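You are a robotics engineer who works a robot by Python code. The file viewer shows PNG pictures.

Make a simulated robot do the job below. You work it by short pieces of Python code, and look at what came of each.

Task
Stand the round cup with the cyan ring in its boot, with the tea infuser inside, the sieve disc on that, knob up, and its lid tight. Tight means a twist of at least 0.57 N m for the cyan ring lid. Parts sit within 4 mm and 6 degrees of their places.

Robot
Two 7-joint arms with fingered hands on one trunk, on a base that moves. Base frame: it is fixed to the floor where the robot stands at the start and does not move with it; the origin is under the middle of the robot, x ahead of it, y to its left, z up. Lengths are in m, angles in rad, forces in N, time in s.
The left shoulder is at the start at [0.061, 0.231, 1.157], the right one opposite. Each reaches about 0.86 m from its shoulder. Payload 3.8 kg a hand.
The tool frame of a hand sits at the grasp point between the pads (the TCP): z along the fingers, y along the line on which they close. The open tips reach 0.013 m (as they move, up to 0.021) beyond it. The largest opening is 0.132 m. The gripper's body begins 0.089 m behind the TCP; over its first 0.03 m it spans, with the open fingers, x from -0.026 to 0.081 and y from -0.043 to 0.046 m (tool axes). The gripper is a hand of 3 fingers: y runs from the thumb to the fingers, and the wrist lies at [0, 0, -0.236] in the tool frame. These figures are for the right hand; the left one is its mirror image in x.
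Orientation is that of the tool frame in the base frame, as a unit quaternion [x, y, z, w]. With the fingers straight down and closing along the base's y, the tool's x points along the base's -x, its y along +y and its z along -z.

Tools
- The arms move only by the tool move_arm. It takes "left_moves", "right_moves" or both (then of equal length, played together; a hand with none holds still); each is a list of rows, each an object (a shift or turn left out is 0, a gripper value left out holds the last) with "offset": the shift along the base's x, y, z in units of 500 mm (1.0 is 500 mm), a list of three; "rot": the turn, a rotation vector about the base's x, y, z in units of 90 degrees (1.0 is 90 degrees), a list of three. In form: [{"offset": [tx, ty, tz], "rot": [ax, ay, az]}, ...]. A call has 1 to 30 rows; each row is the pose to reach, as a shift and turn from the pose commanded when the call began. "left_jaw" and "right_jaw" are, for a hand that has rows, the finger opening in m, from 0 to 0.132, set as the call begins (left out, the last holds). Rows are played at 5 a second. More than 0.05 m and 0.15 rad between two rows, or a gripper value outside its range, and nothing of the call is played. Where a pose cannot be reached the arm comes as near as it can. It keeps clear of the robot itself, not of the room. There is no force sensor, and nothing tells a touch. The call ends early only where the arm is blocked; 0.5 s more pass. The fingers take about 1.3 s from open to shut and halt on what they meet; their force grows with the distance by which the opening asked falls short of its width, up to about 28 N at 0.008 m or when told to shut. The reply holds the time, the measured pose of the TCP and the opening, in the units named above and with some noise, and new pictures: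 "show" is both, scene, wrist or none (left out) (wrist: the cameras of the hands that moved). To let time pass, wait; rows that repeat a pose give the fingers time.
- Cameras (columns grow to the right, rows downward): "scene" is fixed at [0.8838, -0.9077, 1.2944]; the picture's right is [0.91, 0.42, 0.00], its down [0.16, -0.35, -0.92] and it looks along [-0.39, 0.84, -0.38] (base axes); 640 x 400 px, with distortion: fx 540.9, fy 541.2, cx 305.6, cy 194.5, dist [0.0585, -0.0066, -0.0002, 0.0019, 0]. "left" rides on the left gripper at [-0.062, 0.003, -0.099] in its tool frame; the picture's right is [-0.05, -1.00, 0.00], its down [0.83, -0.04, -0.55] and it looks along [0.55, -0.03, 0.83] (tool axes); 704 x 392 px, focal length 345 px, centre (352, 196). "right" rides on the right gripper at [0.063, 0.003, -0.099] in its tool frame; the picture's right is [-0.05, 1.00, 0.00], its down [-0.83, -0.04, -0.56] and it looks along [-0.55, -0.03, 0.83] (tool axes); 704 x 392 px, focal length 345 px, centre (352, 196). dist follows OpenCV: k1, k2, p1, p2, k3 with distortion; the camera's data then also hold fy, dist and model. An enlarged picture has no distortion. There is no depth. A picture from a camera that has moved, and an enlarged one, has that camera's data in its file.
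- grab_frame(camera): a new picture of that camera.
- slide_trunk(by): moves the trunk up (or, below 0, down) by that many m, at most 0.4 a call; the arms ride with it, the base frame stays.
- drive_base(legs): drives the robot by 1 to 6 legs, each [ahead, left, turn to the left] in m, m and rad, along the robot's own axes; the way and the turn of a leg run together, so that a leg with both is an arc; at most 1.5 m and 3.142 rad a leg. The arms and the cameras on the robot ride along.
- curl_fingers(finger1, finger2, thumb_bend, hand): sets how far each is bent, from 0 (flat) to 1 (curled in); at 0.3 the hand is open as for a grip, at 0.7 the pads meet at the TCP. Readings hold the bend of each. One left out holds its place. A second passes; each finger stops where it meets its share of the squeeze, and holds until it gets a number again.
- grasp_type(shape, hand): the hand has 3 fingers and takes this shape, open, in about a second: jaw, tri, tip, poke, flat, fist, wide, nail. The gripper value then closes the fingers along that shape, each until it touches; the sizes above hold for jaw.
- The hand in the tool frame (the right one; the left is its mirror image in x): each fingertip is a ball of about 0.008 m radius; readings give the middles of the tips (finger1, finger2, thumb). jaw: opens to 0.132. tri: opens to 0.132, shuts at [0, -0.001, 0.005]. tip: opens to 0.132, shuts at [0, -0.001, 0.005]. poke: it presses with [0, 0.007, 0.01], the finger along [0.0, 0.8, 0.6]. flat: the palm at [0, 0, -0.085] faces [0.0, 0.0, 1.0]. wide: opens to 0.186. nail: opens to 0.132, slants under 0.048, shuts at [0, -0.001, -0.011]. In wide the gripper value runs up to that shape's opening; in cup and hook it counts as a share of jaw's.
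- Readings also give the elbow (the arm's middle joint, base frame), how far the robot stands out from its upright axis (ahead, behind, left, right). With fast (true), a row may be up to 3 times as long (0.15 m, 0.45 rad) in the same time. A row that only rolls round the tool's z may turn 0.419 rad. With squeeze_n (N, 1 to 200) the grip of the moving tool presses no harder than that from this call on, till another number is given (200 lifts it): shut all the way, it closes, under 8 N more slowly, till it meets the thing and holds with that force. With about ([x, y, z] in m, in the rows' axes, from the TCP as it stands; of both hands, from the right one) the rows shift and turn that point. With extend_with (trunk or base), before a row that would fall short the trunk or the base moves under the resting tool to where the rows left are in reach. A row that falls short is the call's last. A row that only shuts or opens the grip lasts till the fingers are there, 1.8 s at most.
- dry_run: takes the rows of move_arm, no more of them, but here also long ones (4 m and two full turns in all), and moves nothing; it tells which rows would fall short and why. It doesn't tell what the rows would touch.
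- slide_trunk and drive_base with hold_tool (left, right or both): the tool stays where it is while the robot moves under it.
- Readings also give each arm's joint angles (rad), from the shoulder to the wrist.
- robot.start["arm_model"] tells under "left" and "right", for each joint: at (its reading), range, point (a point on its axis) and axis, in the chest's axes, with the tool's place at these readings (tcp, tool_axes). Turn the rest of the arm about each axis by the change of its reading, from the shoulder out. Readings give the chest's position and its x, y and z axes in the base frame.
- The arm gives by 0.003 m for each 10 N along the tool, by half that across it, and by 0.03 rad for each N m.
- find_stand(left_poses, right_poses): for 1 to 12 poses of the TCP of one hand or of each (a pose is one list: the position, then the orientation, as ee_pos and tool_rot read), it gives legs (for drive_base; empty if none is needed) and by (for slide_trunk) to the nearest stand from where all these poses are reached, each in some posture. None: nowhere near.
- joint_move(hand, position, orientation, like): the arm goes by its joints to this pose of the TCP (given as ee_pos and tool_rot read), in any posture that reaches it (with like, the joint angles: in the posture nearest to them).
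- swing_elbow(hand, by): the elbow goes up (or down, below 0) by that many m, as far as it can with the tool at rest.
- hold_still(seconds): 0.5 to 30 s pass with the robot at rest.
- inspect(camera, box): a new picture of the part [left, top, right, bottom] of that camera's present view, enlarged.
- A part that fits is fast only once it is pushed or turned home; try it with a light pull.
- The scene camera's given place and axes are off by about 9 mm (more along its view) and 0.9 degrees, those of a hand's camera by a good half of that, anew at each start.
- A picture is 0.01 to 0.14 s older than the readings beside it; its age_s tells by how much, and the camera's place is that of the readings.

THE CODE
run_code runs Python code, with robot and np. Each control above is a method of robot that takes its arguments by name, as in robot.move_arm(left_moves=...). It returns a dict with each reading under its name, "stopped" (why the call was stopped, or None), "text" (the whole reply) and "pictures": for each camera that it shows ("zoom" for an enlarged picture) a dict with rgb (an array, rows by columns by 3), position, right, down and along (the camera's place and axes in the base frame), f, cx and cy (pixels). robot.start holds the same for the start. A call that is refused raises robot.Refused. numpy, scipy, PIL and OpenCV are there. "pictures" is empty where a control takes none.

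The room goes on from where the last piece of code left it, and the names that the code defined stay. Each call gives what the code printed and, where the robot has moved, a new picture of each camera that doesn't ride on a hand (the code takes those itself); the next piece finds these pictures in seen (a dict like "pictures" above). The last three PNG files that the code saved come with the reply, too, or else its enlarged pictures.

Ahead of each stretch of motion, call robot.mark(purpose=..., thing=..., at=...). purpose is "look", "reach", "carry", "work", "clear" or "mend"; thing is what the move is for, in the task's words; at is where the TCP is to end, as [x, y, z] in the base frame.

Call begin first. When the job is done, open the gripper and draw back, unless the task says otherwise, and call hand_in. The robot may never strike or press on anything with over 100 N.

Request:
begin()

```text
The code runs in /workdir/runs/start0.
t: 0.0
left_ee_pos: [0.4662, 0.1985, 1.053]
left_tool_rot: [-0.001, 1.0, 0.0, 0.0]
left_finger_gap: 0.1318
left_shape: jaw
left_bend: [0.3, 0.3, 0.3]
left_fingertips: [[-0.0116, 0.0736, 0.0042], [0.0119, 0.0737, 0.0052], [-0.0001, -0.0746, 0.0039]]
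left_joint angles: [2.78, 1.131, -2.33, 1.817, -0.838, 1.215, -0.799]
left_elbow: [0.2466, 0.3794, 1.3748]
right_ee_pos: [0.4029, -0.1738, 1.0051]
right_tool_rot: [0.001, 1.0, 0.0, 0.001]
right_finger_gap: 0.1321
right_shape: jaw
right_bend: [0.3, 0.3, 0.3]
right_fingertips: [[0.0125, 0.0735, 0.0052], [-0.0119, 0.074, 0.0046], [0.0002, -0.0752, 0.0036]]
right_joint angles: [1.658, 1.173, -0.859, 2.114, 1.782, -1.824, -0.222]
right_elbow: [0.3132, -0.4453, 1.1611]
trunk travel left (down, up): [-0.427, 0.055]
robot x, y, heading: [-0.0015, -0.0014, -0.006]
stands out: [0.554, 0.28, 0.46, 0.517]
chest position: [0.0231, 0.0003, 1.1297]
chest axes: [[0.9415, 0.0, -0.337], [0.0, 1.0, 0.0], [0.337, 0.0, 0.9415]]
at 0 s; pictures: scene
```

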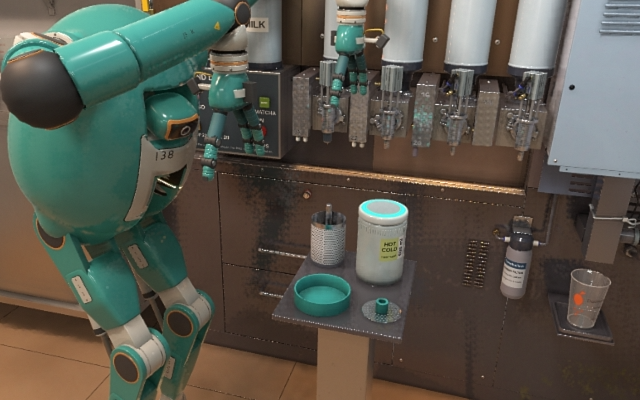

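```python
from PIL import Image
import cv2, json
print(robot.start.keys())
print(robot.start['arm_model'])
def save(p,name):
    Image.fromarray(np.asarray(p['rgb']).astype(np.uint8)).save(name)
def meta(p): return {k:v for k,v in p.items() if k!='rgb'}
r=robot.inspect(camera='scene',box=[260,180,420,350])
Z0=r['pictures']['zoom']; print(meta(Z0)); save(Z0,'z0.png')
r=robot.grab_frame(camera='left'); L0=r['pictures']['left']; print(meta(L0)); save(L0,'l0.png')
r=robot.grab_frame(camera='right'); R0=r['pictures']['right']; print(meta(R0)); save(R0,'r0.png')
print(meta(robot.start['pictures']['scene']))
```

```text
dict_keys(['stopped', 'text', 't', 'left_ee_pos', 'left_tool_rot', 'left_finger_gap', 'left_shape', 'left_bend', 'left_fingertips', 'left_joint angles', 'left_elbow', 'right_ee_pos', 'right_tool_rot', 'right_finger_gap', 'right_shape', 'right_bend', 'right_fingertips', 'right_joint angles', 'right_elbow', 'trunk travel left (down, up)', 'robot x, y, heading', 'stands out', 'chest position', 'chest axes', 'pictures', 'arm_model'])
{'left': {'at': [2.78101, 1.13028, -2.32984, 1.81671, -0.83828, 1.21527, -0.79884], 'range': [[-1.15192, 2.96706], [-0.40143, 2.56563], [-2.56563, 2.56563], [0.03491, 2.51327], [-2.86234, 2.86234], [-2.00713, 2.00713], [-3.00197, 3.00197]], 'point': [[0.02, 0.1739, 0.0], [0.0272, 0.2312, 0.0377], [0.0502, 0.2814, 0.1172], [0.1286, 0.3823, 0.3055], [0.2128, 0.331, 0.3202], [0.3646, 0.1987, 0.2998], [0.3831, 0.1987, 0.248]], 'axis': [[0.0, -0.9553, -0.2955], [-0.9357, -0.1043, 0.3371], [-0.238, -0.5186, -0.8212], [0.4997, 0.6597, -0.5614], [-0.7499, 0.6539, 0.1009], [0.6566, 0.7167, 0.2352], [-0.3373, 0.0001, 0.9414]], 'slides': [False, False, False, False, False, False, False], 'tcp': [0.4443, 0.1987, 0.0773], 'tool_axes': [[-0.9414, -0.0002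, -0.3373], [-0.0001, 1.0, -0.0002], [0.3373, -0.0001, -0.9414]]}, 'right': {'at': [1.65719, 1.17251, -0.858, 2.11307, 1.78268, -1.823, -0.22113], 'range': [[-1.15192, 2.96706], [-0.40143, 2.56563], [-2.56563, 2.56563], [0.03491, 2.51327], [-2.86234, 2.86234], [-2.00713, 2.00713], [-3.00197, 3.00197]], 'point': [[0.02, -0.1739, 0.0], [0.0403, -0.2364, 0.0212], [0.1023, -0.3056, 0.0482], [0.2622, -0.4471, 0.1268], [0.2974, -0.365, 0.1711], [0.3208, -0.1738, 0.2332], [0.3394, -0.1738, 0.1815]], 'axis': [[0.0, -0.9553, 0.2955], [0.0863, -0.2944, -0.9518], [0.6406, -0.7153, 0.2793], [-0.5643, -0.1917, 0.803], [0.1155, 0.9448, 0.3067], [0.9178, -0.2196, 0.3307], [0.3389, -0.0001, -0.9408]], 'slides': [False, False, False, False, False, False, False], 'tcp': [0.4009, -0.1738, 0.0108], 'tool_axes': [[-0.9408, 0.0003, -0.3389], [0.0004, 1.0, 0.0], [0.3389, -0.0001, -0.9408]]}}
{'position': array([ 0.8838, -0.9077,  1.2944]), 'right': array([0.9087, 0.4174, 0.    ]), 'down': array([ 0.1598, -0.3478, -0.9238]), 'along': array([-0.3856,  0.8395, -0.3828]), 'f': 1268.2, 'cx': 239.7, 'cy': 34.0, 'age_s': 0.097}
{'position': array([0.5291, 0.2024, 1.1522]), 'right': array([ 5.280e-02, -9.986e-01,  9.000e-04]), 'down': array([-0.8309, -0.0435,  0.5548]), 'along': array([-0.554 , -0.0301, -0.832 ]), 'f': 345.4, 'cx': 352.0, 'cy': 196.0, 'age_s': 0.096}
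{'position': array([ 0.3404, -0.1722,  1.1043]), 'right': array([ 5.140e-02,  9.986e-01, -4.000e-04]), 'down': array([ 0.8296, -0.0425,  0.5567]), 'along': array([ 0.556 , -0.029 , -0.8307]), 'f': 345.4, 'cx': 352.0, 'cy': 196.0, 'age_s': 0.1}
{'position': array([ 0.8838, -0.9077,  1.2944]), 'right': array([0.9087, 0.4174, 0.    ]), 'down': array([ 0.1598, -0.3478, -0.9238]), 'along': array([-0.3856,  0.8395, -0.3828]), 'f': 540.9, 'cx': 305.6, 'cy': 194.5, 'fy': 541.2, 'dist': array([ 0.0585, -0.0066, -0.0002,  0.0019,  0.    ]), 'model': 'radial', 'age_s': 0.097}
at 0 s; pictures: z0.png, l0.png, r0.png
```

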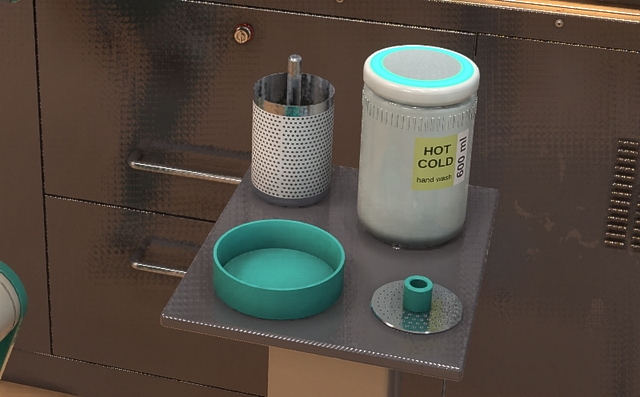

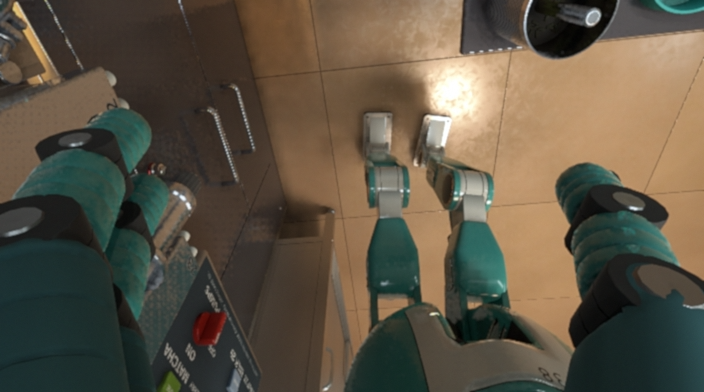

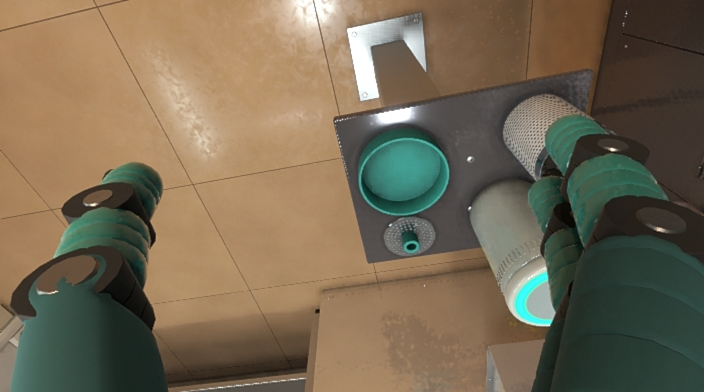

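```python
def zoom(cam,box,name=None):
    r=robot.inspect(camera=cam,box=box); p=r['pictures']['zoom']
    if name: save(p,name)
    print(name,p['rgb'].shape,meta(p))
    return p
Zc=zoom('scene',[310,190,450,290],'z1.png')
Zi=zoom('scene',[280,195,380,275],'z2.png')
Zb=zoom('scene',[265,260,415,350],'z3.png')
```

```text
z1.png (397, 640, 3) {'position': array([ 0.8838, -0.9077,  1.2944]), 'right': array([0.9087, 0.4174, 0.    ]), 'down': array([ 0.1598, -0.3478, -0.9238]), 'along': array([-0.3856,  0.8395, -0.3828]), 'f': 2152.1, 'cx': 25.6, 'cy': 17.7, 'age_s': 0.097}
z2.png (397, 640, 3) {'position': array([ 0.8838, -0.9077,  1.2944]), 'right': array([0.9087, 0.4174, 0.    ]), 'down': array([ 0.1598, -0.3478, -0.9238]), 'along': array([-0.3856,  0.8395, -0.3828]), 'f': 2688.4, 'cx': 198.9, 'cy': -2.6, 'age_s': 0.097}
z3.png (397, 640, 3) {'position': array([ 0.8838, -0.9077,  1.2944]), 'right': array([0.9087, 0.4174, 0.    ]), 'down': array([ 0.1598, -0.3478, -0.9238]), 'along': array([-0.3856,  0.8395, -0.3828]), 'f': 2315.4, 'cx': 173.7, 'cy': -272.4, 'age_s': 0.097}
at 0 s; pictures: z1.png, z2.png, z3.png
```

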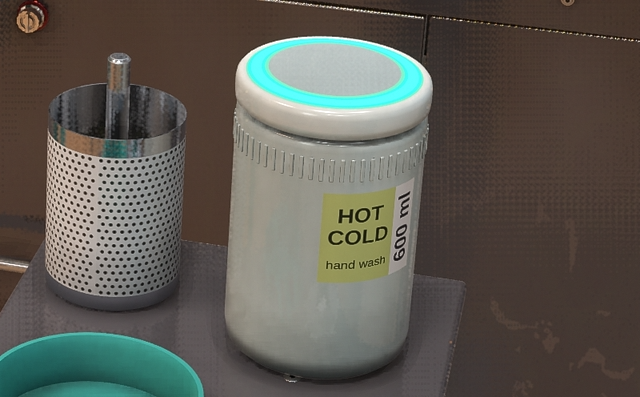

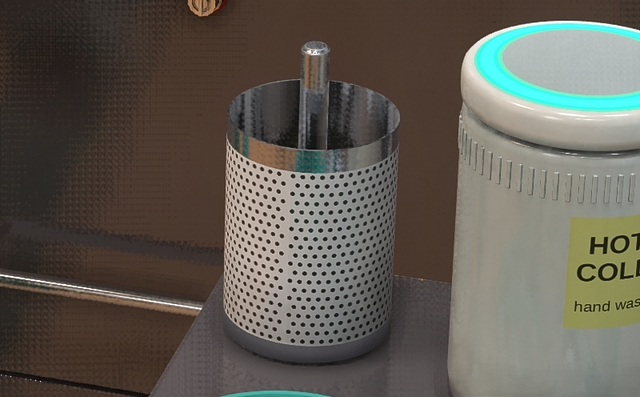

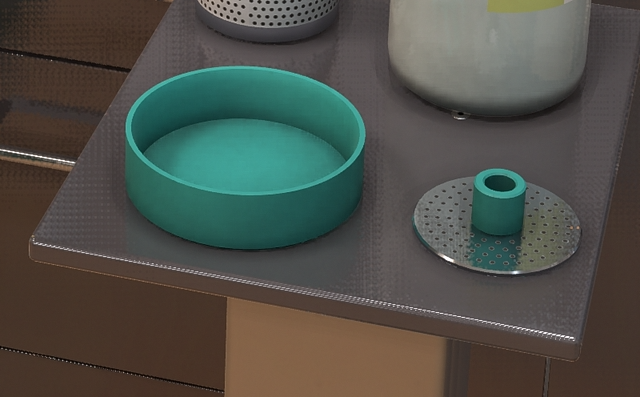

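```python
Zr1=zoom('right',[320,100,520,280],'z1.png')
Zr2=zoom('right',[440,60,640,340],'z2.png')
Zl1=zoom('left',[450,0,704,100],'z3.png')
```

```text
z1.png (392, 704, 3) {'position': array([ 0.3404, -0.1722,  1.1043]), 'right': array([ 5.140e-02,  9.986e-01, -4.000e-04]), 'down': array([ 0.8296, -0.0425,  0.5567]), 'along': array([ 0.556 , -0.029 , -0.8307]), 'f': 752.2, 'cx': 203.9, 'cy': 209.1, 'age_s': 0.1}
z2.png (392, 704, 3) {'position': array([ 0.3404, -0.1722,  1.1043]), 'right': array([ 5.140e-02,  9.986e-01, -4.000e-04]), 'down': array([ 0.8296, -0.0425,  0.5567]), 'along': array([ 0.556 , -0.029 , -0.8307]), 'f': 483.6, 'cx': 211.2, 'cy': 190.4, 'age_s': 0.1}
z3.png (392, 704, 3) {'position': array([0.5291, 0.2024, 1.1522]), 'right': array([ 5.280e-02, -9.986e-01,  9.000e-04]), 'down': array([-0.8309, -0.0435,  0.5548]), 'along': array([-0.554 , -0.0301, -0.832 ]), 'f': 957.3, 'cx': -271.6, 'cy': 543.2, 'age_s': 0.096}
at 0 s; pictures: z1.png, z2.png, z3.png
```

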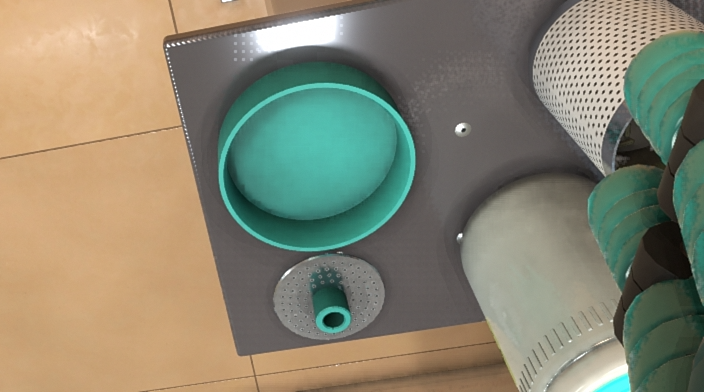

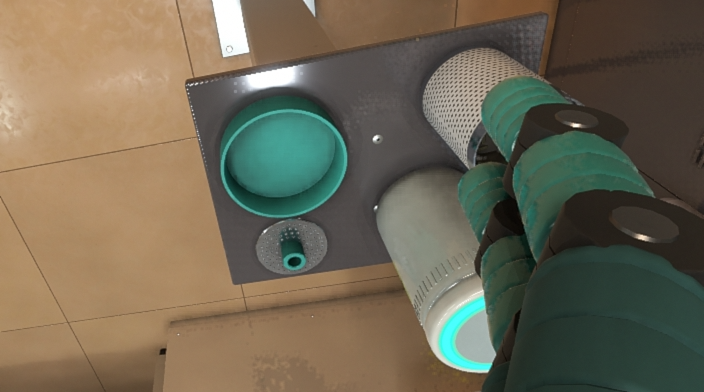

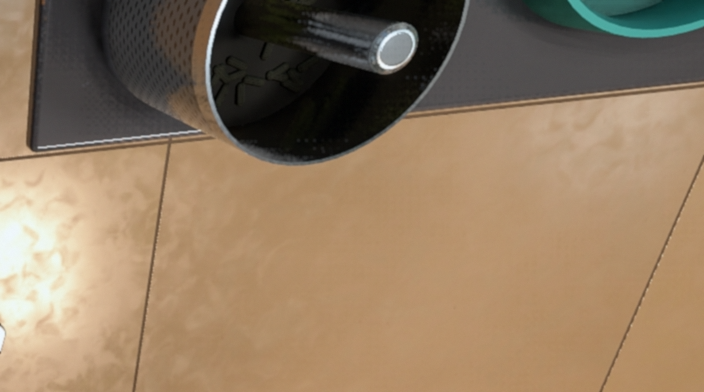

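```python
def ray(p,u,v):
    x=(u-p['cx'])/p['f']; y=(v-p['cy'])/p.get('fy',p['f'])
    if 'dist' in p:
        q=cv2.undistortPoints(np.array([[[x,y]]],float),np.eye(3),np.array(p['dist'],float))[0,0]; x,y=q
    d=np.array(p['right'])*x+np.array(p['down'])*y+np.array(p['along'])
    return np.array(p['position'],float),d/np.linalg.norm(d)
def tri(*obs):
    A=np.zeros((3,3));b=np.zeros(3);rs=[]
    for p,u,v in obs:
        o,d=ray(p,u,v);M=np.eye(3)-np.outer(d,d);A+=M;b+=M@o;rs.append((o,M))
    X=np.linalg.solve(A,b)
    return X,[round(float(np.linalg.norm(M@(X-o))),4) for o,M in rs]
def onz(p,u,v,z):
    o,d=ray(p,u,v);return o+d*(z-o[2])/d[2]
def proj(p,X):
    X=np.atleast_2d(X)-np.array(p['position']);z=X@np.array(p['along'])
    x=X@np.array(p['right'])/z;y=X@np.array(p['down'])/z
    if 'dist' in p:
        k1,k2,p1,p2,k3=p['dist'];r2=x*x+y*y;g=1+k1*r2+k2*r2*r2+k3*r2**3
        x,y=x*g+2*p1*x*y+p2*(r2+2*x*x),y*g+p1*(r2+2*y*y)+2*p2*x*y
    return np.stack([p['cx']+p['f']*x,p['cy']+p.get('fy',p['f'])*y],1)
np.set_printoptions(precision=4,suppress=True)
print('c1',tri((Zb,30,240),(Zr1,165,38)))
print('c2',tri((Zb,580,343),(Zr1,238,355)))
print('c3',tri((Zr2,546,13),(Zl1,32,148)))
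print('knob',tri((Zb,500,182),(Zr1,333,319)))
print('pin',tri((Zi,315,46),(Zl1,396,46)))
print('boot rim',tri((Zb,245,130),(Zr1,317,167)))
print('drop',tri((Zb,460,115),(Zr1,460,237)))
```

```text
c1 (array([ 0.4878, -0.198 ,  0.7258]), [0.0038, 0.0038])
c2 (array([ 0.7174, -0.1675,  0.7265]), [0.0009, 0.0009])
c3 (array([0.4481, 0.0725, 0.7281]), [0.0037, 0.0037])
knob (array([ 0.6653, -0.1074,  0.75  ]), [0.0006, 0.0006])
pin (array([0.5082, 0.0191, 0.8596]), [0.0016, 0.0016])
boot rim (array([ 0.5538, -0.1203,  0.7522]), [0.0022, 0.0022])
drop (array([ 0.623 , -0.0274,  0.726 ]), [0.0004, 0.0004])
at 0 s; pictures: none, as the robot has not moved
```

```python
from scipy.optimize import least_squares
from scipy import ndimage as ndi
def circ(c,r,n=120):
    t=np.linspace(0,2*np.pi,n);return np.array(c)+r*np.stack([np.cos(t),np.sin(t),0*t],1)
def overlay(p,curves,name,scale=2,crop=None):
    im=np.ascontiguousarray(np.asarray(p['rgb']).astype(np.uint8)); im=cv2.resize(im,None,fx=scale,fy=scale,interpolation=cv2.INTER_CUBIC)
    cols=[(255,0,0),(255,255,0),(255,0,255),(0,0,255),(0,255,0),(255,128,0)]
    for i,c in enumerate(curves):
        q=(proj(p,c)+0.5)*scale-0.5
        for a in q:
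            if np.all(np.abs(a)<1e5): cv2.circle(im,(int(round(a[0])),int(round(a[1]))),1,cols[i%6],-1)
    if crop is not None: im=im[crop[1]*scale:crop[3]*scale,crop[0]*scale:crop[2]*scale]
    Image.fromarray(im).save(name)
def fitc(obs,c0,r0,z=None,r=None):
    def un(x):
        return np.array([x[0],x[1],x[2] if z is None else z]),(x[3] if r is None else r)
    def f(x):
        c,rr=un(x);out=[]
        for p,pts in obs:
            for u,v in pts:
                P=onz(p,u,v,c[2]); out.append(np.linalg.norm(P[:2]-c[:2])-rr)
        out+= [1e-6*(x[2]-c0[2]),1e-6*(x[3]-r0)]
        return out
    s=least_squares(f,[*c0,r0]);c,rr=un(s.x)
    return c,round(float(rr),5),round(float(np.sqrt(np.mean(s.fun**2))),5)
bootS=[(125,127),(245,66),(366,134),(245,195),(160,178),(330,178),(170,80),(320,82)]
bootR=[(218,168),(317,83),(416,160),(317,251)]
print('boot',fitc([(Zb,bootS),(Zr1,bootR)],[.55,-.12,.75],.05))
discS=[(413,222),(497,274),(581,229),(460,180),(540,183)]
discR=[(273,298),(385,294),(330,339),(329,254)]
print('disc',fitc([(Zb,discS),(Zr1,discR)],[.66,-.1,.727],.035))
infS=[(226,113),(313,78),(401,116),(313,151),(260,142),(370,143)]
infL=[(207,75),(221,0),(240,142),(300,164),(400,122),(468,10)]
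print('inf',fitc([(Zi,infS),(Zl1,infL)],[.508,.02,.83],.035))
def cyanmask(p):
    im=p['rgb'].astype(float);return (im[...,2]>200)&(im[...,1]>200)&(im[...,0]<140)
for p in (Zc,Zr2):
    m=cyanmask(p);ys,xs=np.nonzero(m);print(xs.min(),xs.max(),ys.min(),ys.max())
def up(p,name,crop,scale=4):
    overlay(p,[],name,scale,crop)
up(Zc,'z1.png',(210,20,450,200),5)
up(Zr2,'z2.png',(360,150,520,392),4)
up(Zb,'z3.png',(400,150,600,290),5)
```

```text
boot (array([ 0.555 , -0.1212,  0.7552]), 0.05199, 0.00125)
disc (array([ 0.6655, -0.1072,  0.7298]), 0.03589, 0.00086)
inf (array([0.5081, 0.0192, 0.8295]), 0.03679, 0.00131)
247 422 39 108
439 490 297 369
at 0 s; pictures: z1.png, z2.png, z3.png
```

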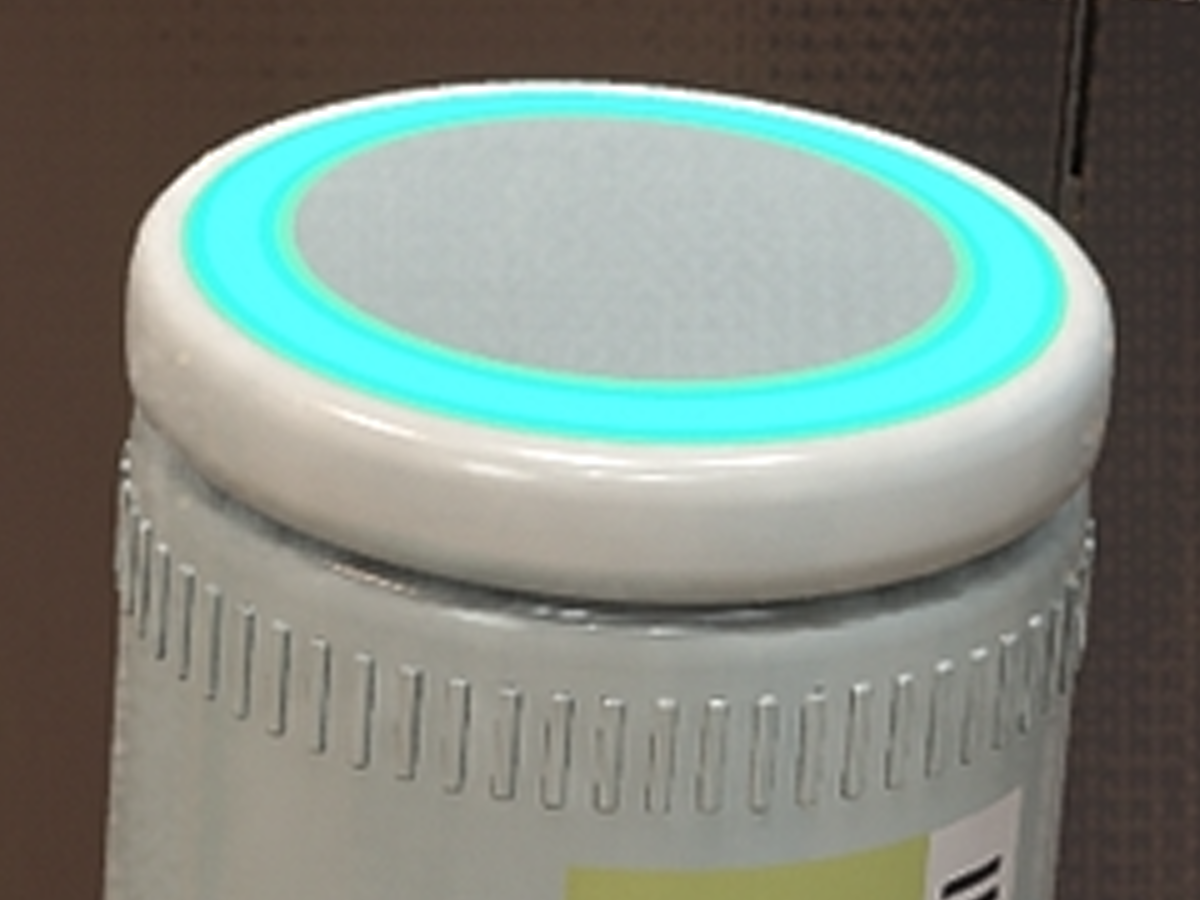

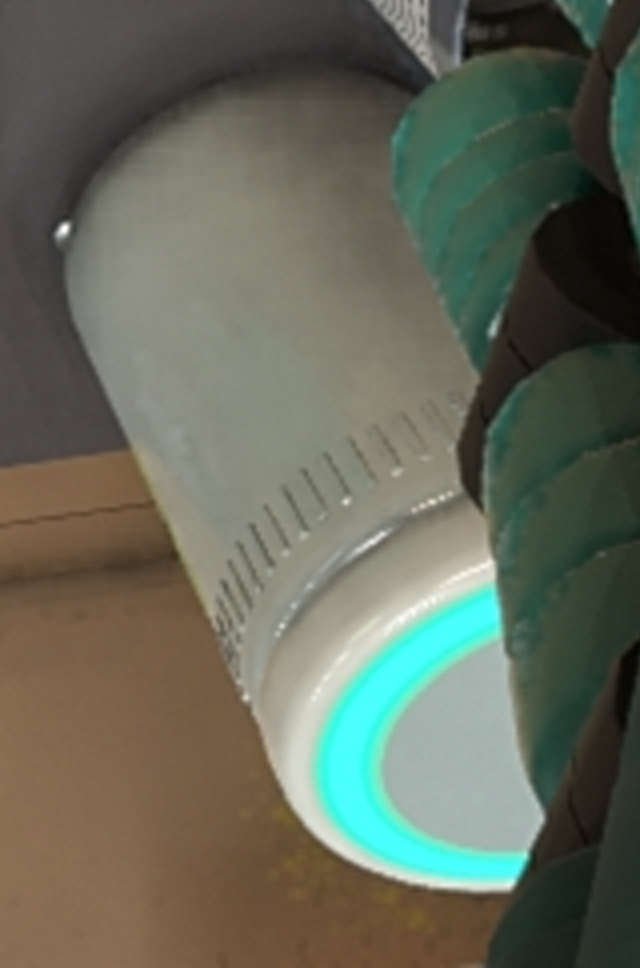

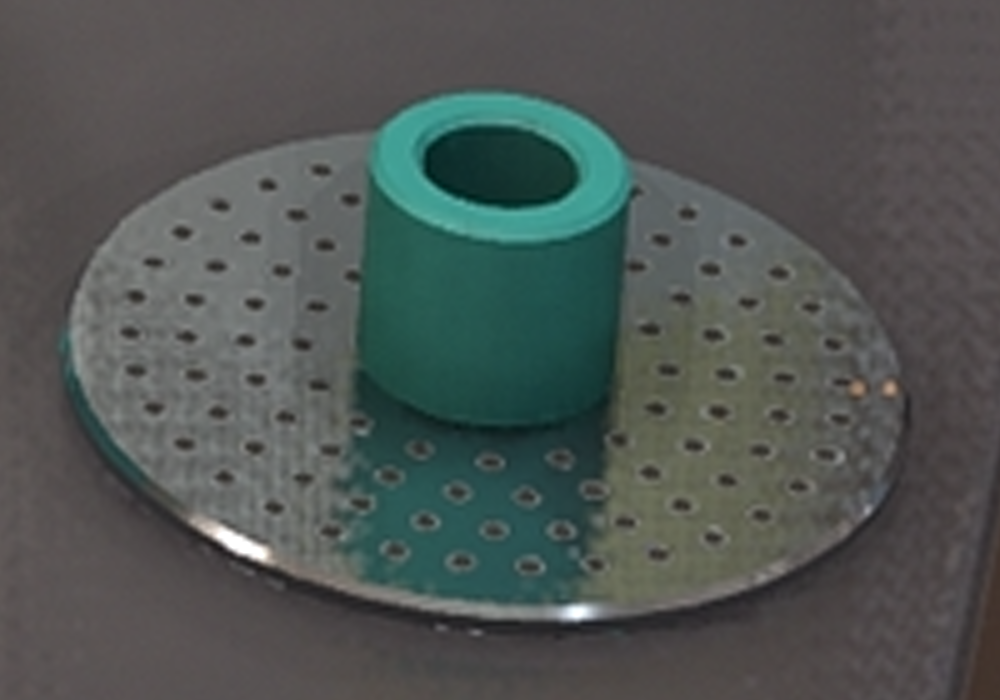

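```python
def U(pts,crop,s): return [((u+.5)/s-.5+crop[0],(v+.5)/s-.5+crop[1]) for u,v in pts]
ringS=U([(182,238),(300,365),(500,428),(680,445),(900,413),(1069,295),(960,176),(780,112),(560,88),(330,120)],(210,20),5)
ringR=U([(497,580),(410,630),(335,700),(312,770),(350,848),(430,880),(510,882)],(360,150),4)
c,r,e=fitc([(Zc,ringS),(Zr2,ringR)],[.62,.02,.87],.04);print(c,r,e)
lidc=c
cv=[circ(c,r),circ(c-[0,0,.006],.046),circ(c-[0,0,.018],.046),circ([c[0],c[1],.735],.0455),circ([c[0],c[1],.83],.0455)]
overlay(Zc,cv,'z1.png');overlay(Zr2,cv,'z2.png')
S0=robot.start['pictures']['scene']
print(robot.start['text'][-300:])
```

```text
[0.6252 0.014  0.8749] 0.04144 0.00165
824, -0.222]
right_elbow: [0.3132, -0.4453, 1.1611]
trunk travel left (down, up): [-0.427, 0.055]
robot x, y, heading: [-0.0015, -0.0014, -0.006]
stands out: [0.554, 0.28, 0.46, 0.517]
chest position: [0.0231, 0.0003, 1.1297]
chest axes: [[0.9415, 0.0, -0.337], [0.0, 1.0, 0.0], [0.337, 0.0, 0.9415]]
at 0 s; pictures: z1.png, z2.png
```

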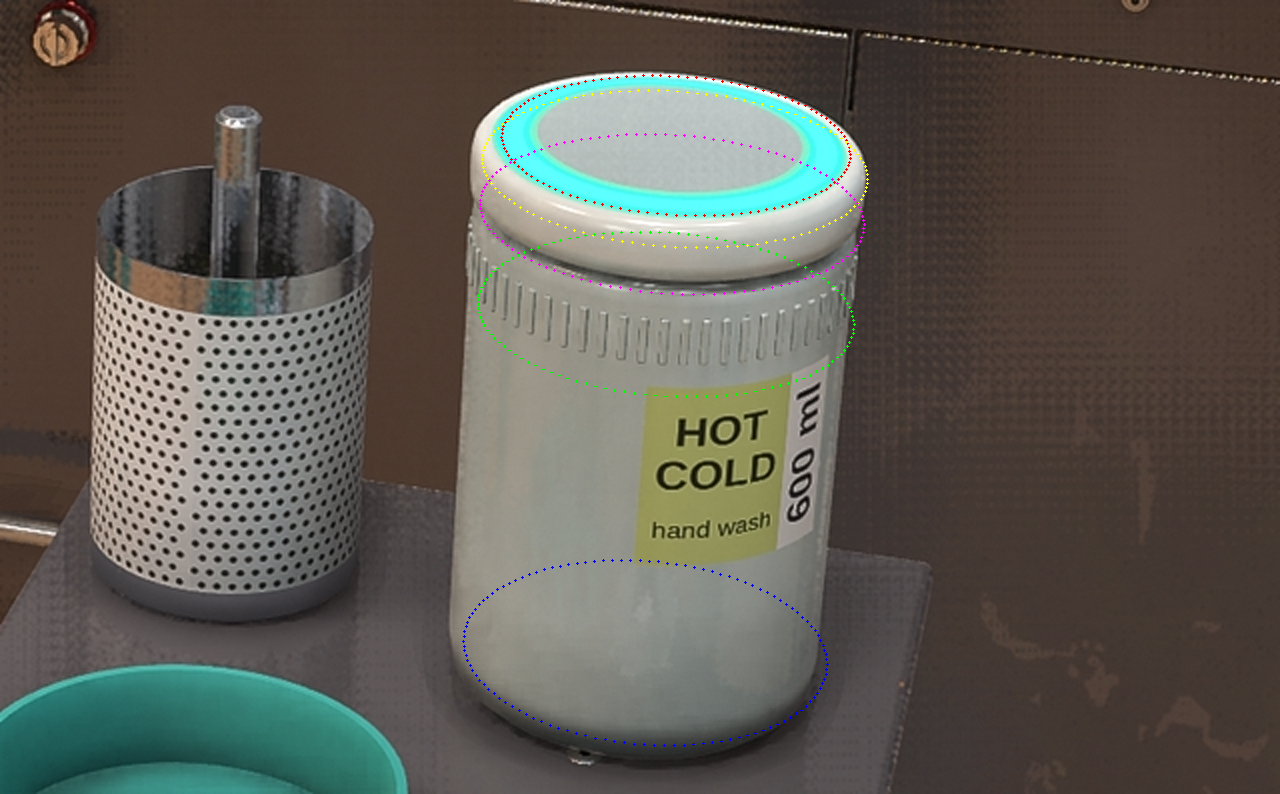

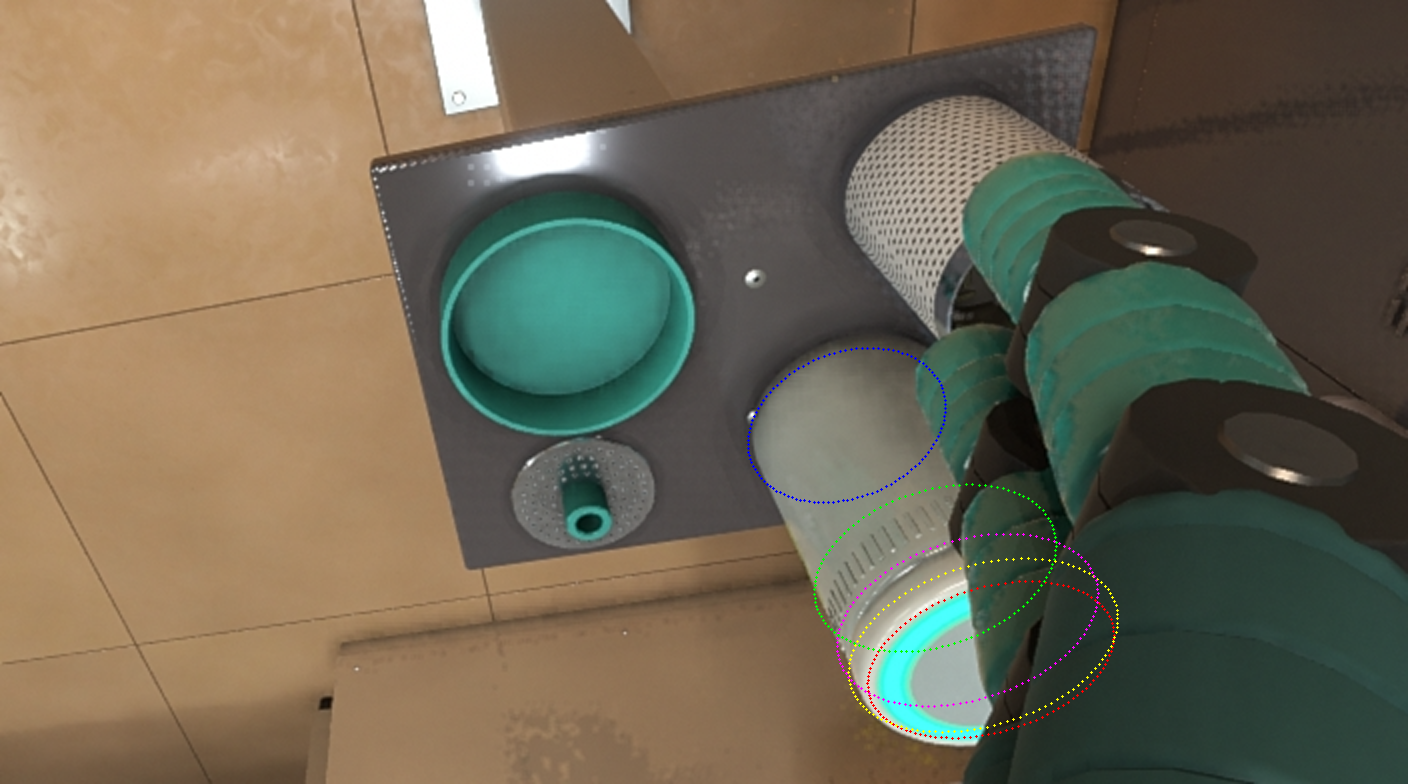

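```python
Ze=zoom('scene',[150,0,420,170],'z1.png')
Zl2=zoom('left',[0,0,352,392],'z2.png')
print('green',tri((S0,265,102),(L0,170,386)))
print('handle end',tri((S0,259,251),(L0,232,181)))
print('handle2 end',tri((S0,260,293),(L0,250,150)))
print('box corner',tri((S0,281,158),(L0,208,252)))
from scipy.spatial.transform import Rotation as Rot
def Rdown(yaw): return Rot.from_euler('z',yaw,degrees=True)*Rot.from_quat([0,1,0,0])
def Rside(yaw,hand,pitch=0):
    z=np.array([np.cos(np.radians(yaw))*np.cos(np.radians(pitch)),np.sin(np.radians(yaw))*np.cos(np.radians(pitch)),-np.sin(np.radians(pitch))])
    upv=np.array([0,0,1.])-z*z[2];upv/=np.linalg.norm(upv)
    x=upv if hand=='right' else -upv
    return Rot.from_matrix(np.stack([x,np.cross(z,x),z],1))
def P(p,R): return [float(a) for a in p]+[float(a) for a in R.as_quat()]
tops=[P([.623,.014,.868],Rdown(0)),P([.555,-.121,.868],Rdown(0)),P([.508,.019,.85],Rdown(0)),P([.508,.019,1.01],Rdown(0)),P([.555,-.121,1.01],Rdown(0)),P([.665,-.107,.742],Rdown(0)),P([.623,.014,.738],Rdown(0))]
for yaw in (30,45,60):
    r=robot.find_stand(left_poses=tops,right_poses=[P([.555,-.121,.80],Rside(yaw,'right'))]);print('Ltop',yaw,r['text'][:300])
for yaw in (0,-20,-40):
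    r=robot.find_stand(right_poses=tops,left_poses=[P([.555,-.121,.80],Rside(yaw,'left'))]);print('Rtop',yaw,r['text'][:300])
```

```text
z1.png (397, 640, 3) {'position': array([ 0.8838, -0.9077,  1.2944]), 'right': array([0.9087, 0.4174, 0.    ]), 'down': array([ 0.1598, -0.3478, -0.9238]), 'along': array([-0.3856,  0.8395, -0.3828]), 'f': 1273.1, 'cx': 368.4, 'cy': 454.1, 'age_s': 0.097}
z2.png (392, 704, 3) {'position': array([0.5291, 0.2024, 1.1522]), 'right': array([ 0.0528, -0.9986,  0.0009]), 'down': array([-0.8309, -0.0435,  0.5548]), 'along': array([-0.554 , -0.0301, -0.832 ]), 'f': 345.4, 'cx': 352.0, 'cy': 196.0, 'age_s': 0.096}
green (array([0.1768, 0.3636, 0.9684]), [0.0045, 0.0045])
handle end (array([0.0804, 0.4695, 0.4345]), [0.0007, 0.0007])
handle2 end (array([0.0834, 0.4642, 0.275 ]), [0.0013, 0.0013])
box corner (array([0.2126, 0.3751, 0.8114]), [0.0071, 0.0071])
Ltop 30 legs: [[0.15, -0.075, 0.0]]
by: -0.1
Ltop 45 legs: [[0.15, -0.075, 0.0]]
by: -0.1
Ltop 60 legs: [[0.15, -0.075, 0.0]]
by: -0.1
Rtop 0 legs: [[0.15, 0.0, 0.0]]
by: -0.1
Rtop -20 legs: [[0.075, 0.075, 0.0]]
by: -0.1
Rtop -40 legs: [[0.075, 0.075, 0.0]]
by: -0.1
at 0 s; pictures: scene, z1.png, z2.png
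```

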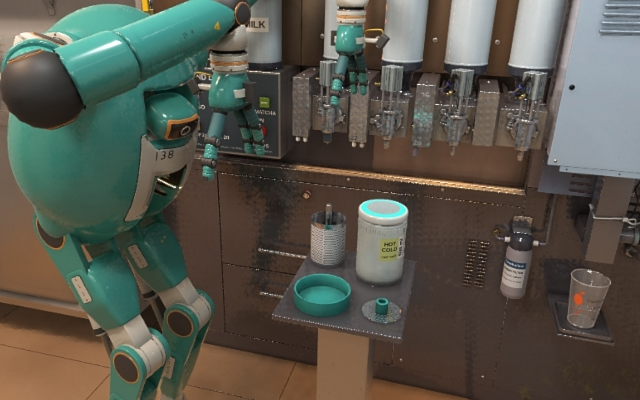

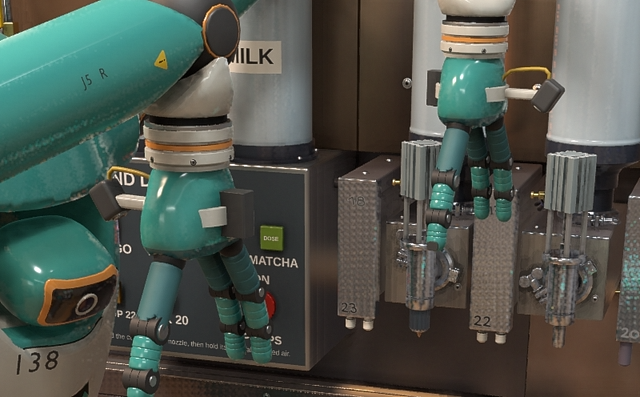

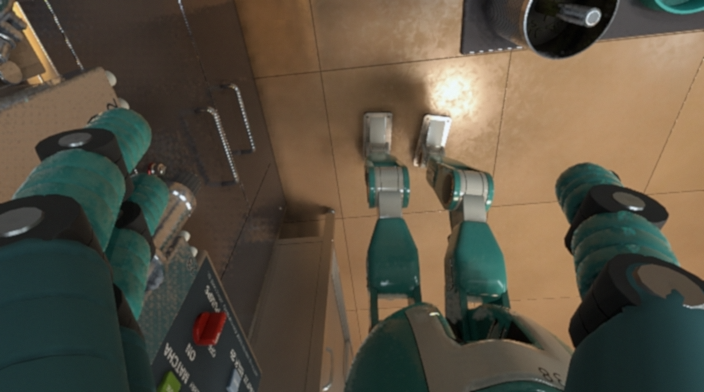

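```python
AM=robot.start['arm_model']
def chain(hand,q):
    m=AM[hand];R=np.eye(3);t=np.zeros(3);pts=[]
    for i in range(7):
        a=np.array(m['axis'][i]);a/=np.linalg.norm(a);p=np.array(m['point'][i])
        pts.append(R@p+t)
        Ri=Rot.from_rotvec(a*(q[i]-m['at'][i])).as_matrix()
        t=t+R@(p-Ri@p);R=R@Ri
    return R@np.array(m['tcp'])+t,R@np.array(m['tool_axes']).T,np.array(pts)
def FK(hand,q,cp,cR):
    p,R,pts=chain(hand,q);return cp+cR@p,cR@R,pts@cR.T+cp
cp0=np.array(robot.start['chest position']);cR0=np.array(robot.start['chest axes']).T
print(FK('left',robot.start['left_joint angles'],cp0,cR0)[:2])
def IK(hand,p,R,q0,cp,cR,w=0.003):
    rg=np.array(AM[hand]['range']);q0=np.clip(q0,rg[:,0]+.03,rg[:,1]-.03)
    def f(q):
        pp,RR,_=FK(hand,q,cp,cR)
        return np.r_[pp-p,0.3*Rot.from_matrix(RR@R.as_matrix().T).as_rotvec(),w*(q-q0)]
    s=least_squares(f,q0,bounds=(rg[:,0]+.02,rg[:,1]-.02))
    return s.x,np.linalg.norm(s.fun[:6]),FK(hand,s.x,cp,cR)[2][3]
for b in ([.15,-.12,0],[.12,-.10,0],[.15,-.12,-.05]):
    cp=cp0+b;q=np.array(robot.start['left_joint angles']);print('base',b)
    for t in tops:
        q,e,el=IK('left',np.array(t[:3]),Rot.from_quat(t[3:]),q,cp,cR0);print(t[:3],q.round(2),round(e,4),el.round(2))
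    for yaw in (45,60,75):
        q=np.array(robot.start['right_joint angles']);Ra=Rot.from_quat(robot.start['right_tool_rot']);Rb=Rside(yaw,'right')
        pa=np.array(robot.start['right_ee_pos'])+b;pb=np.array([.555,-.121,.795]);rv=(Rb*Ra.inv()).as_rotvec()
        for s in np.linspace(0,1,10):
            q,e,el=IK('right',pa+(pb-pa)*s,Rot.from_rotvec(rv*s)*Ra,q,cp,cR0)
        print('R',yaw,np.degrees(np.linalg.norm(rv)).round(),q.round(2),round(e,4),el.round(2))
```

```text
(array([0.4673, 0.1992, 1.0523]), array([[-1.    , -0.0007, -0.0008],
       [-0.0008,  1.    , -0.0008],
       [ 0.0008, -0.0008, -1.    ]]))
base [0.15, -0.12, 0]
[0.623, 0.014, 0.868] [ 2.45  0.81 -2.36  1.85 -1.01  0.75 -0.55] 0.0 [0.49 0.18 1.31]
[0.555, -0.121, 0.868] [ 2.54  0.48 -2.24  1.87 -0.94  0.68 -0.23] 0.0 [0.49 0.07 1.32]
[0.508, 0.019, 0.85] [ 2.62  0.72 -2.55  2.27 -1.3   0.44 -0.09] 0.0001 [0.47 0.15 1.35]
[0.508, 0.019, 1.01] [ 2.9   1.07 -2.34  2.24 -0.88  0.96 -0.43] 0.0001 [0.38 0.24 1.4 ]
[0.555, -0.121, 1.01] [ 2.75  0.66 -2.13  1.84 -0.71  1.   -0.39] 0.0 [0.44 0.11 1.39]
[0.665, -0.107, 0.742] [ 2.14  0.35 -2.29  1.32 -0.91  0.73 -0.55] 0.0 [0.53 0.06 1.19]
[0.623, 0.014, 0.738] [ 2.22  0.58 -2.5   1.71 -1.06  0.47 -0.5 ] 0.0001 [0.53 0.13 1.23]
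R 45 149.0 [ 0.18  0.5  -0.66  1.99  1.21  0.03  0.62] 0.0 [ 0.18 -0.5   0.83]
R 60 139.0 [ 0.26  0.56 -0.56  1.91  2.1  -0.32 -0.14] 0.0 [ 0.21 -0.51  0.84]
R 75 129.0 [ 0.43  0.65 -0.6   1.77  2.3  -0.59 -0.2 ] 0.0 [ 0.26 -0.53  0.85]
base [0.12, -0.1, 0]
[0.623, 0.014, 0.868] [ 2.4   0.75 -2.31  1.7  -0.94  0.81 -0.62] 0.0 [0.47 0.19 1.3 ]
[0.555, -0.121, 0.868] [ 2.49  0.44 -2.22  1.72 -0.87  0.76 -0.32] 0.0 [0.46 0.08 1.31]
[0.508, 0.019, 0.85] [ 2.6   0.67 -2.52  2.14 -1.1   0.47 -0.27] 0.0001 [0.44 0.15 1.35]
[0.508, 0.019, 1.01] [ 2.87  0.96 -2.35  2.11 -0.8   0.95 -0.51] 0.0 [0.37 0.23 1.4 ]
[0.555, -0.121, 1.01] [ 2.72  0.57 -2.15  1.67 -0.65  1.03 -0.48] 0.0 [0.42 0.11 1.38]
[0.665, -0.107, 0.742] [ 2.09  0.26 -2.29  1.1  -0.81  0.82 -0.68] 0.0001 [0.5  0.06 1.17]
[0.623, 0.014, 0.738] [ 2.19  0.53 -2.47  1.56 -0.92  0.55 -0.63] 0.0001 [0.5  0.14 1.22]
R 45 149.0 [ 0.4   0.71 -0.84  1.95  1.51  0.26  0.55] 0.0001 [ 0.22 -0.53  0.86]
R 60 139.0 [ 0.32  0.58 -0.52  1.84  2.2  -0.38 -0.18] 0.0 [ 0.2  -0.5   0.84]
R 75 129.0 [ 0.48  0.66 -0.57  1.68  2.36 -0.66 -0.23] 0.0 [ 0.25 -0.51  0.86]
base [0.15, -0.12, -0.05]
[0.623, 0.014, 0.868] [ 2.54  0.87 -2.33  1.85 -0.94  0.86 -0.6 ] 0.0 [0.47 0.2  1.28]
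[0.555, -0.121, 0.868] [ 2.62  0.55 -2.2   1.88 -0.85  0.78 -0.29] 0.0 [0.47 0.09 1.3 ]
[0.508, 0.019, 0.85] [ 2.73  0.83 -2.51  2.29 -1.1   0.57 -0.27] 0.0001 [0.44 0.18 1.33]
[0.508, 0.019, 1.01] [ 2.95  1.14 -2.25  2.17 -0.81  1.14 -0.47] 0.0 [0.36 0.26 1.35]
[0.555, -0.121, 1.01] [ 2.8   0.7  -2.07  1.77 -0.67  1.14 -0.43] 0.0 [0.42 0.13 1.35]
[0.665, -0.107, 0.742] [ 2.23  0.41 -2.26  1.4  -0.9   0.79 -0.54] 0.0 [0.53 0.07 1.18]
[0.623, 0.014, 0.738] [ 2.32  0.67 -2.45  1.78 -1.05  0.57 -0.51] 0.0 [0.52 0.15 1.22]
R 45 149.0 [ 0.09  0.35 -0.49  2.15  0.88 -0.25  0.88] 0.0 [ 0.14 -0.46  0.77]
R 60 139.0 [ 0.37  0.73 -0.68  2.08  1.98 -0.12  0.13] 0.0 [ 0.25 -0.55  0.82]
R 75 129.0 [ 0.47  0.75 -0.62  1.93  2.26 -0.48 -0.05] 0.0 [ 0.28 -0.56  0.82]
at 0 s; pictures: none, as the robot has not moved
```

```python
PICS={}
for n,p,c in (('Z0',Z0,'scene'),('Zc',Zc,'scene'),('Zi',Zi,'scene'),('Zb',Zb,'scene'),('Zr1',Zr1,'right'),('Zr2',Zr2,'right'),('Zl1',Zl1,'left'),('L0',L0,'left'),('R0',R0,'right'),('S0',S0,'scene'),('Ze',Ze,'scene')):
    p['cam']=c;PICS[n]=p
def zoom(cam,box,name=None):
    global last
    r=robot.inspect(camera=cam,box=box); p=r['pictures']['zoom'];p['cam']=cam;p['rd']={k:v for k,v in r.items() if k not in('pictures','text')}
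    if name: save(p,name)
    return p
def grab(cam,name=None):
    r=robot.grab_frame(camera=cam); p=r['pictures'][cam];p['cam']=cam;p['rd']={k:v for k,v in r.items() if k not in('pictures','text')}
    if name: save(p,name)
    return p
Zf1=zoom('scene',[185,110,291,190]);Zf2=zoom('scene',[300,50,406,116])
print(Zf1['rd'].keys())
robot.mark(purpose='reach',thing='round cup with the cyan ring',at=[0.606,0.079,1.053])
r=robot.drive_base(legs=[[0.14,-0.12,0.0]]);print(r['text'])
L1=grab('left','l1.png');R1=grab('right','r1.png')
```

```text
dict_keys(['stopped', '4.97 times; it has an f, cx and cy of its own'])
t: 2.1
left_ee_pos: [0.606, 0.0793, 1.0525]
left_tool_rot: [-0.001, 1.0, 0.0, 0.0]
left_finger_gap: 0.1318
left_shape: jaw
left_bend: [0.3, 0.3, 0.3]
left_fingertips: [[-0.0116, 0.0736, 0.0042], [0.0119, 0.0737, 0.0052], [-0.0001, -0.0746, 0.0039]]
left_joint angles: [2.78, 1.131, -2.33, 1.817, -0.838, 1.215, -0.799]
left_elbow: [0.3855, 0.2637, 1.3738]
right_ee_pos: [0.5428, -0.2943, 1.0055]
right_tool_rot: [0.002, 1.0, 0.0, 0.001]
right_finger_gap: 0.1321
right_shape: jaw
right_bend: [0.3, 0.3, 0.3]
right_fingertips: [[0.0125, 0.0735, 0.0052], [-0.0119, 0.074, 0.0046], [0.0002, -0.0752, 0.0036]]
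right_joint angles: [1.656, 1.173, -0.859, 2.114, 1.782, -1.824, -0.222]
right_elbow: [0.447, -0.5674, 1.1607]
trunk travel left (down, up): [-0.427, 0.055]
robot x, y, heading: [0.1349, -0.1167, -0.001]
stands out: [0.554, 0.28, 0.46, 0.517]
chest position: [0.1625, -0.1203, 1.1302]
chest axes: [[0.9413, -0.0008, -0.3375], [0.001, 1.0, 0.0003], [0.3375, -0.0006, 0.9413]]
at 2 s; pictures: scene, l1.png, r1.png
```

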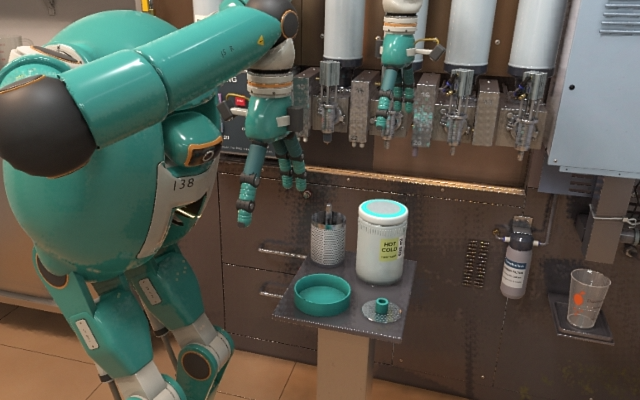

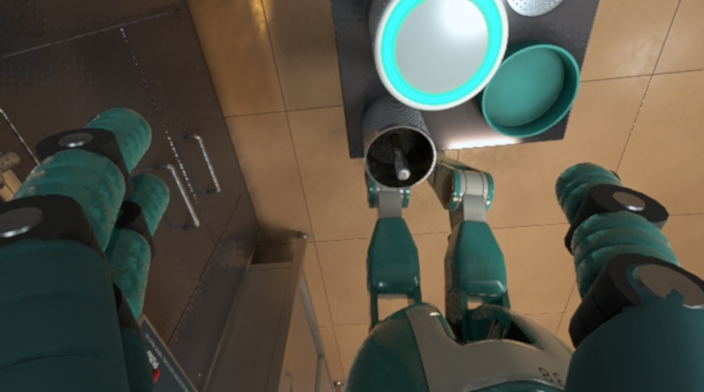

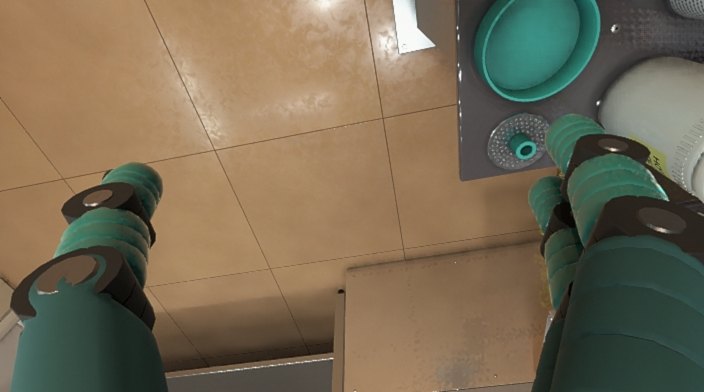

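```python
L1a=zoom('left',[340,0,600,145],'z1.png')
L1b=zoom('left',[335,110,475,190],'z2.png')
R1a=zoom('right',[400,0,704,190],'z3.png')
L1c=zoom('left',[470,30,610,150])
for p in (L1a,L1b,R1a,L1c):print(meta(p))
```

```text
{'position': array([0.669 , 0.0822, 1.1523]), 'right': array([ 0.0518, -0.9987, -0.0007]), 'down': array([-0.8305, -0.0435,  0.5553]), 'along': array([-0.5546, -0.0282, -0.8317]), 'f': 933.8, 'cx': 33.0, 'cy': 529.9, 'age_s': 0.087, 'cam': 'left', 'rd': {'stopped': None, '2.70 times; it has an f, cx and cy of its own': ''}}
{'position': array([0.669 , 0.0822, 1.1523]), 'right': array([ 0.0518, -0.9987, -0.0007]), 'down': array([-0.8305, -0.0435,  0.5553]), 'along': array([-0.5546, -0.0282, -0.8317]), 'f': 1692.5, 'cx': 92.3, 'cy': 421.4, 'age_s': 0.087, 'cam': 'left', 'rd': {'stopped': None, '4.90 times; it has an f, cx and cy of its own': ''}}
{'position': array([ 0.4799, -0.2919,  1.1042]), 'right': array([0.0541, 0.9986, 0.0005]), 'down': array([ 0.8306, -0.0452,  0.5551]), 'along': array([ 0.5543, -0.0297, -0.8318]), 'f': 712.6, 'cx': -22.2, 'cy': 404.4, 'age_s': 0.09, 'cam': 'right', 'rd': {'stopped': None, '2.06 times; it has an f, cx and cy of its own': ''}}
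{'position': array([0.669 , 0.0822, 1.1523]), 'right': array([ 0.0518, -0.9987, -0.0007]), 'down': array([-0.8305, -0.0435,  0.5553]), 'along': array([-0.5546, -0.0282, -0.8317]), 'f': 1128.3, 'cx': -262.1, 'cy': 542.3, 'age_s': 0.087, 'cam': 'left', 'rd': {'stopped': None, '3.27 times; it has an f, cx and cy of its own': ''}}
at 2 s; pictures: z1.png, z2.png, z3.png
```

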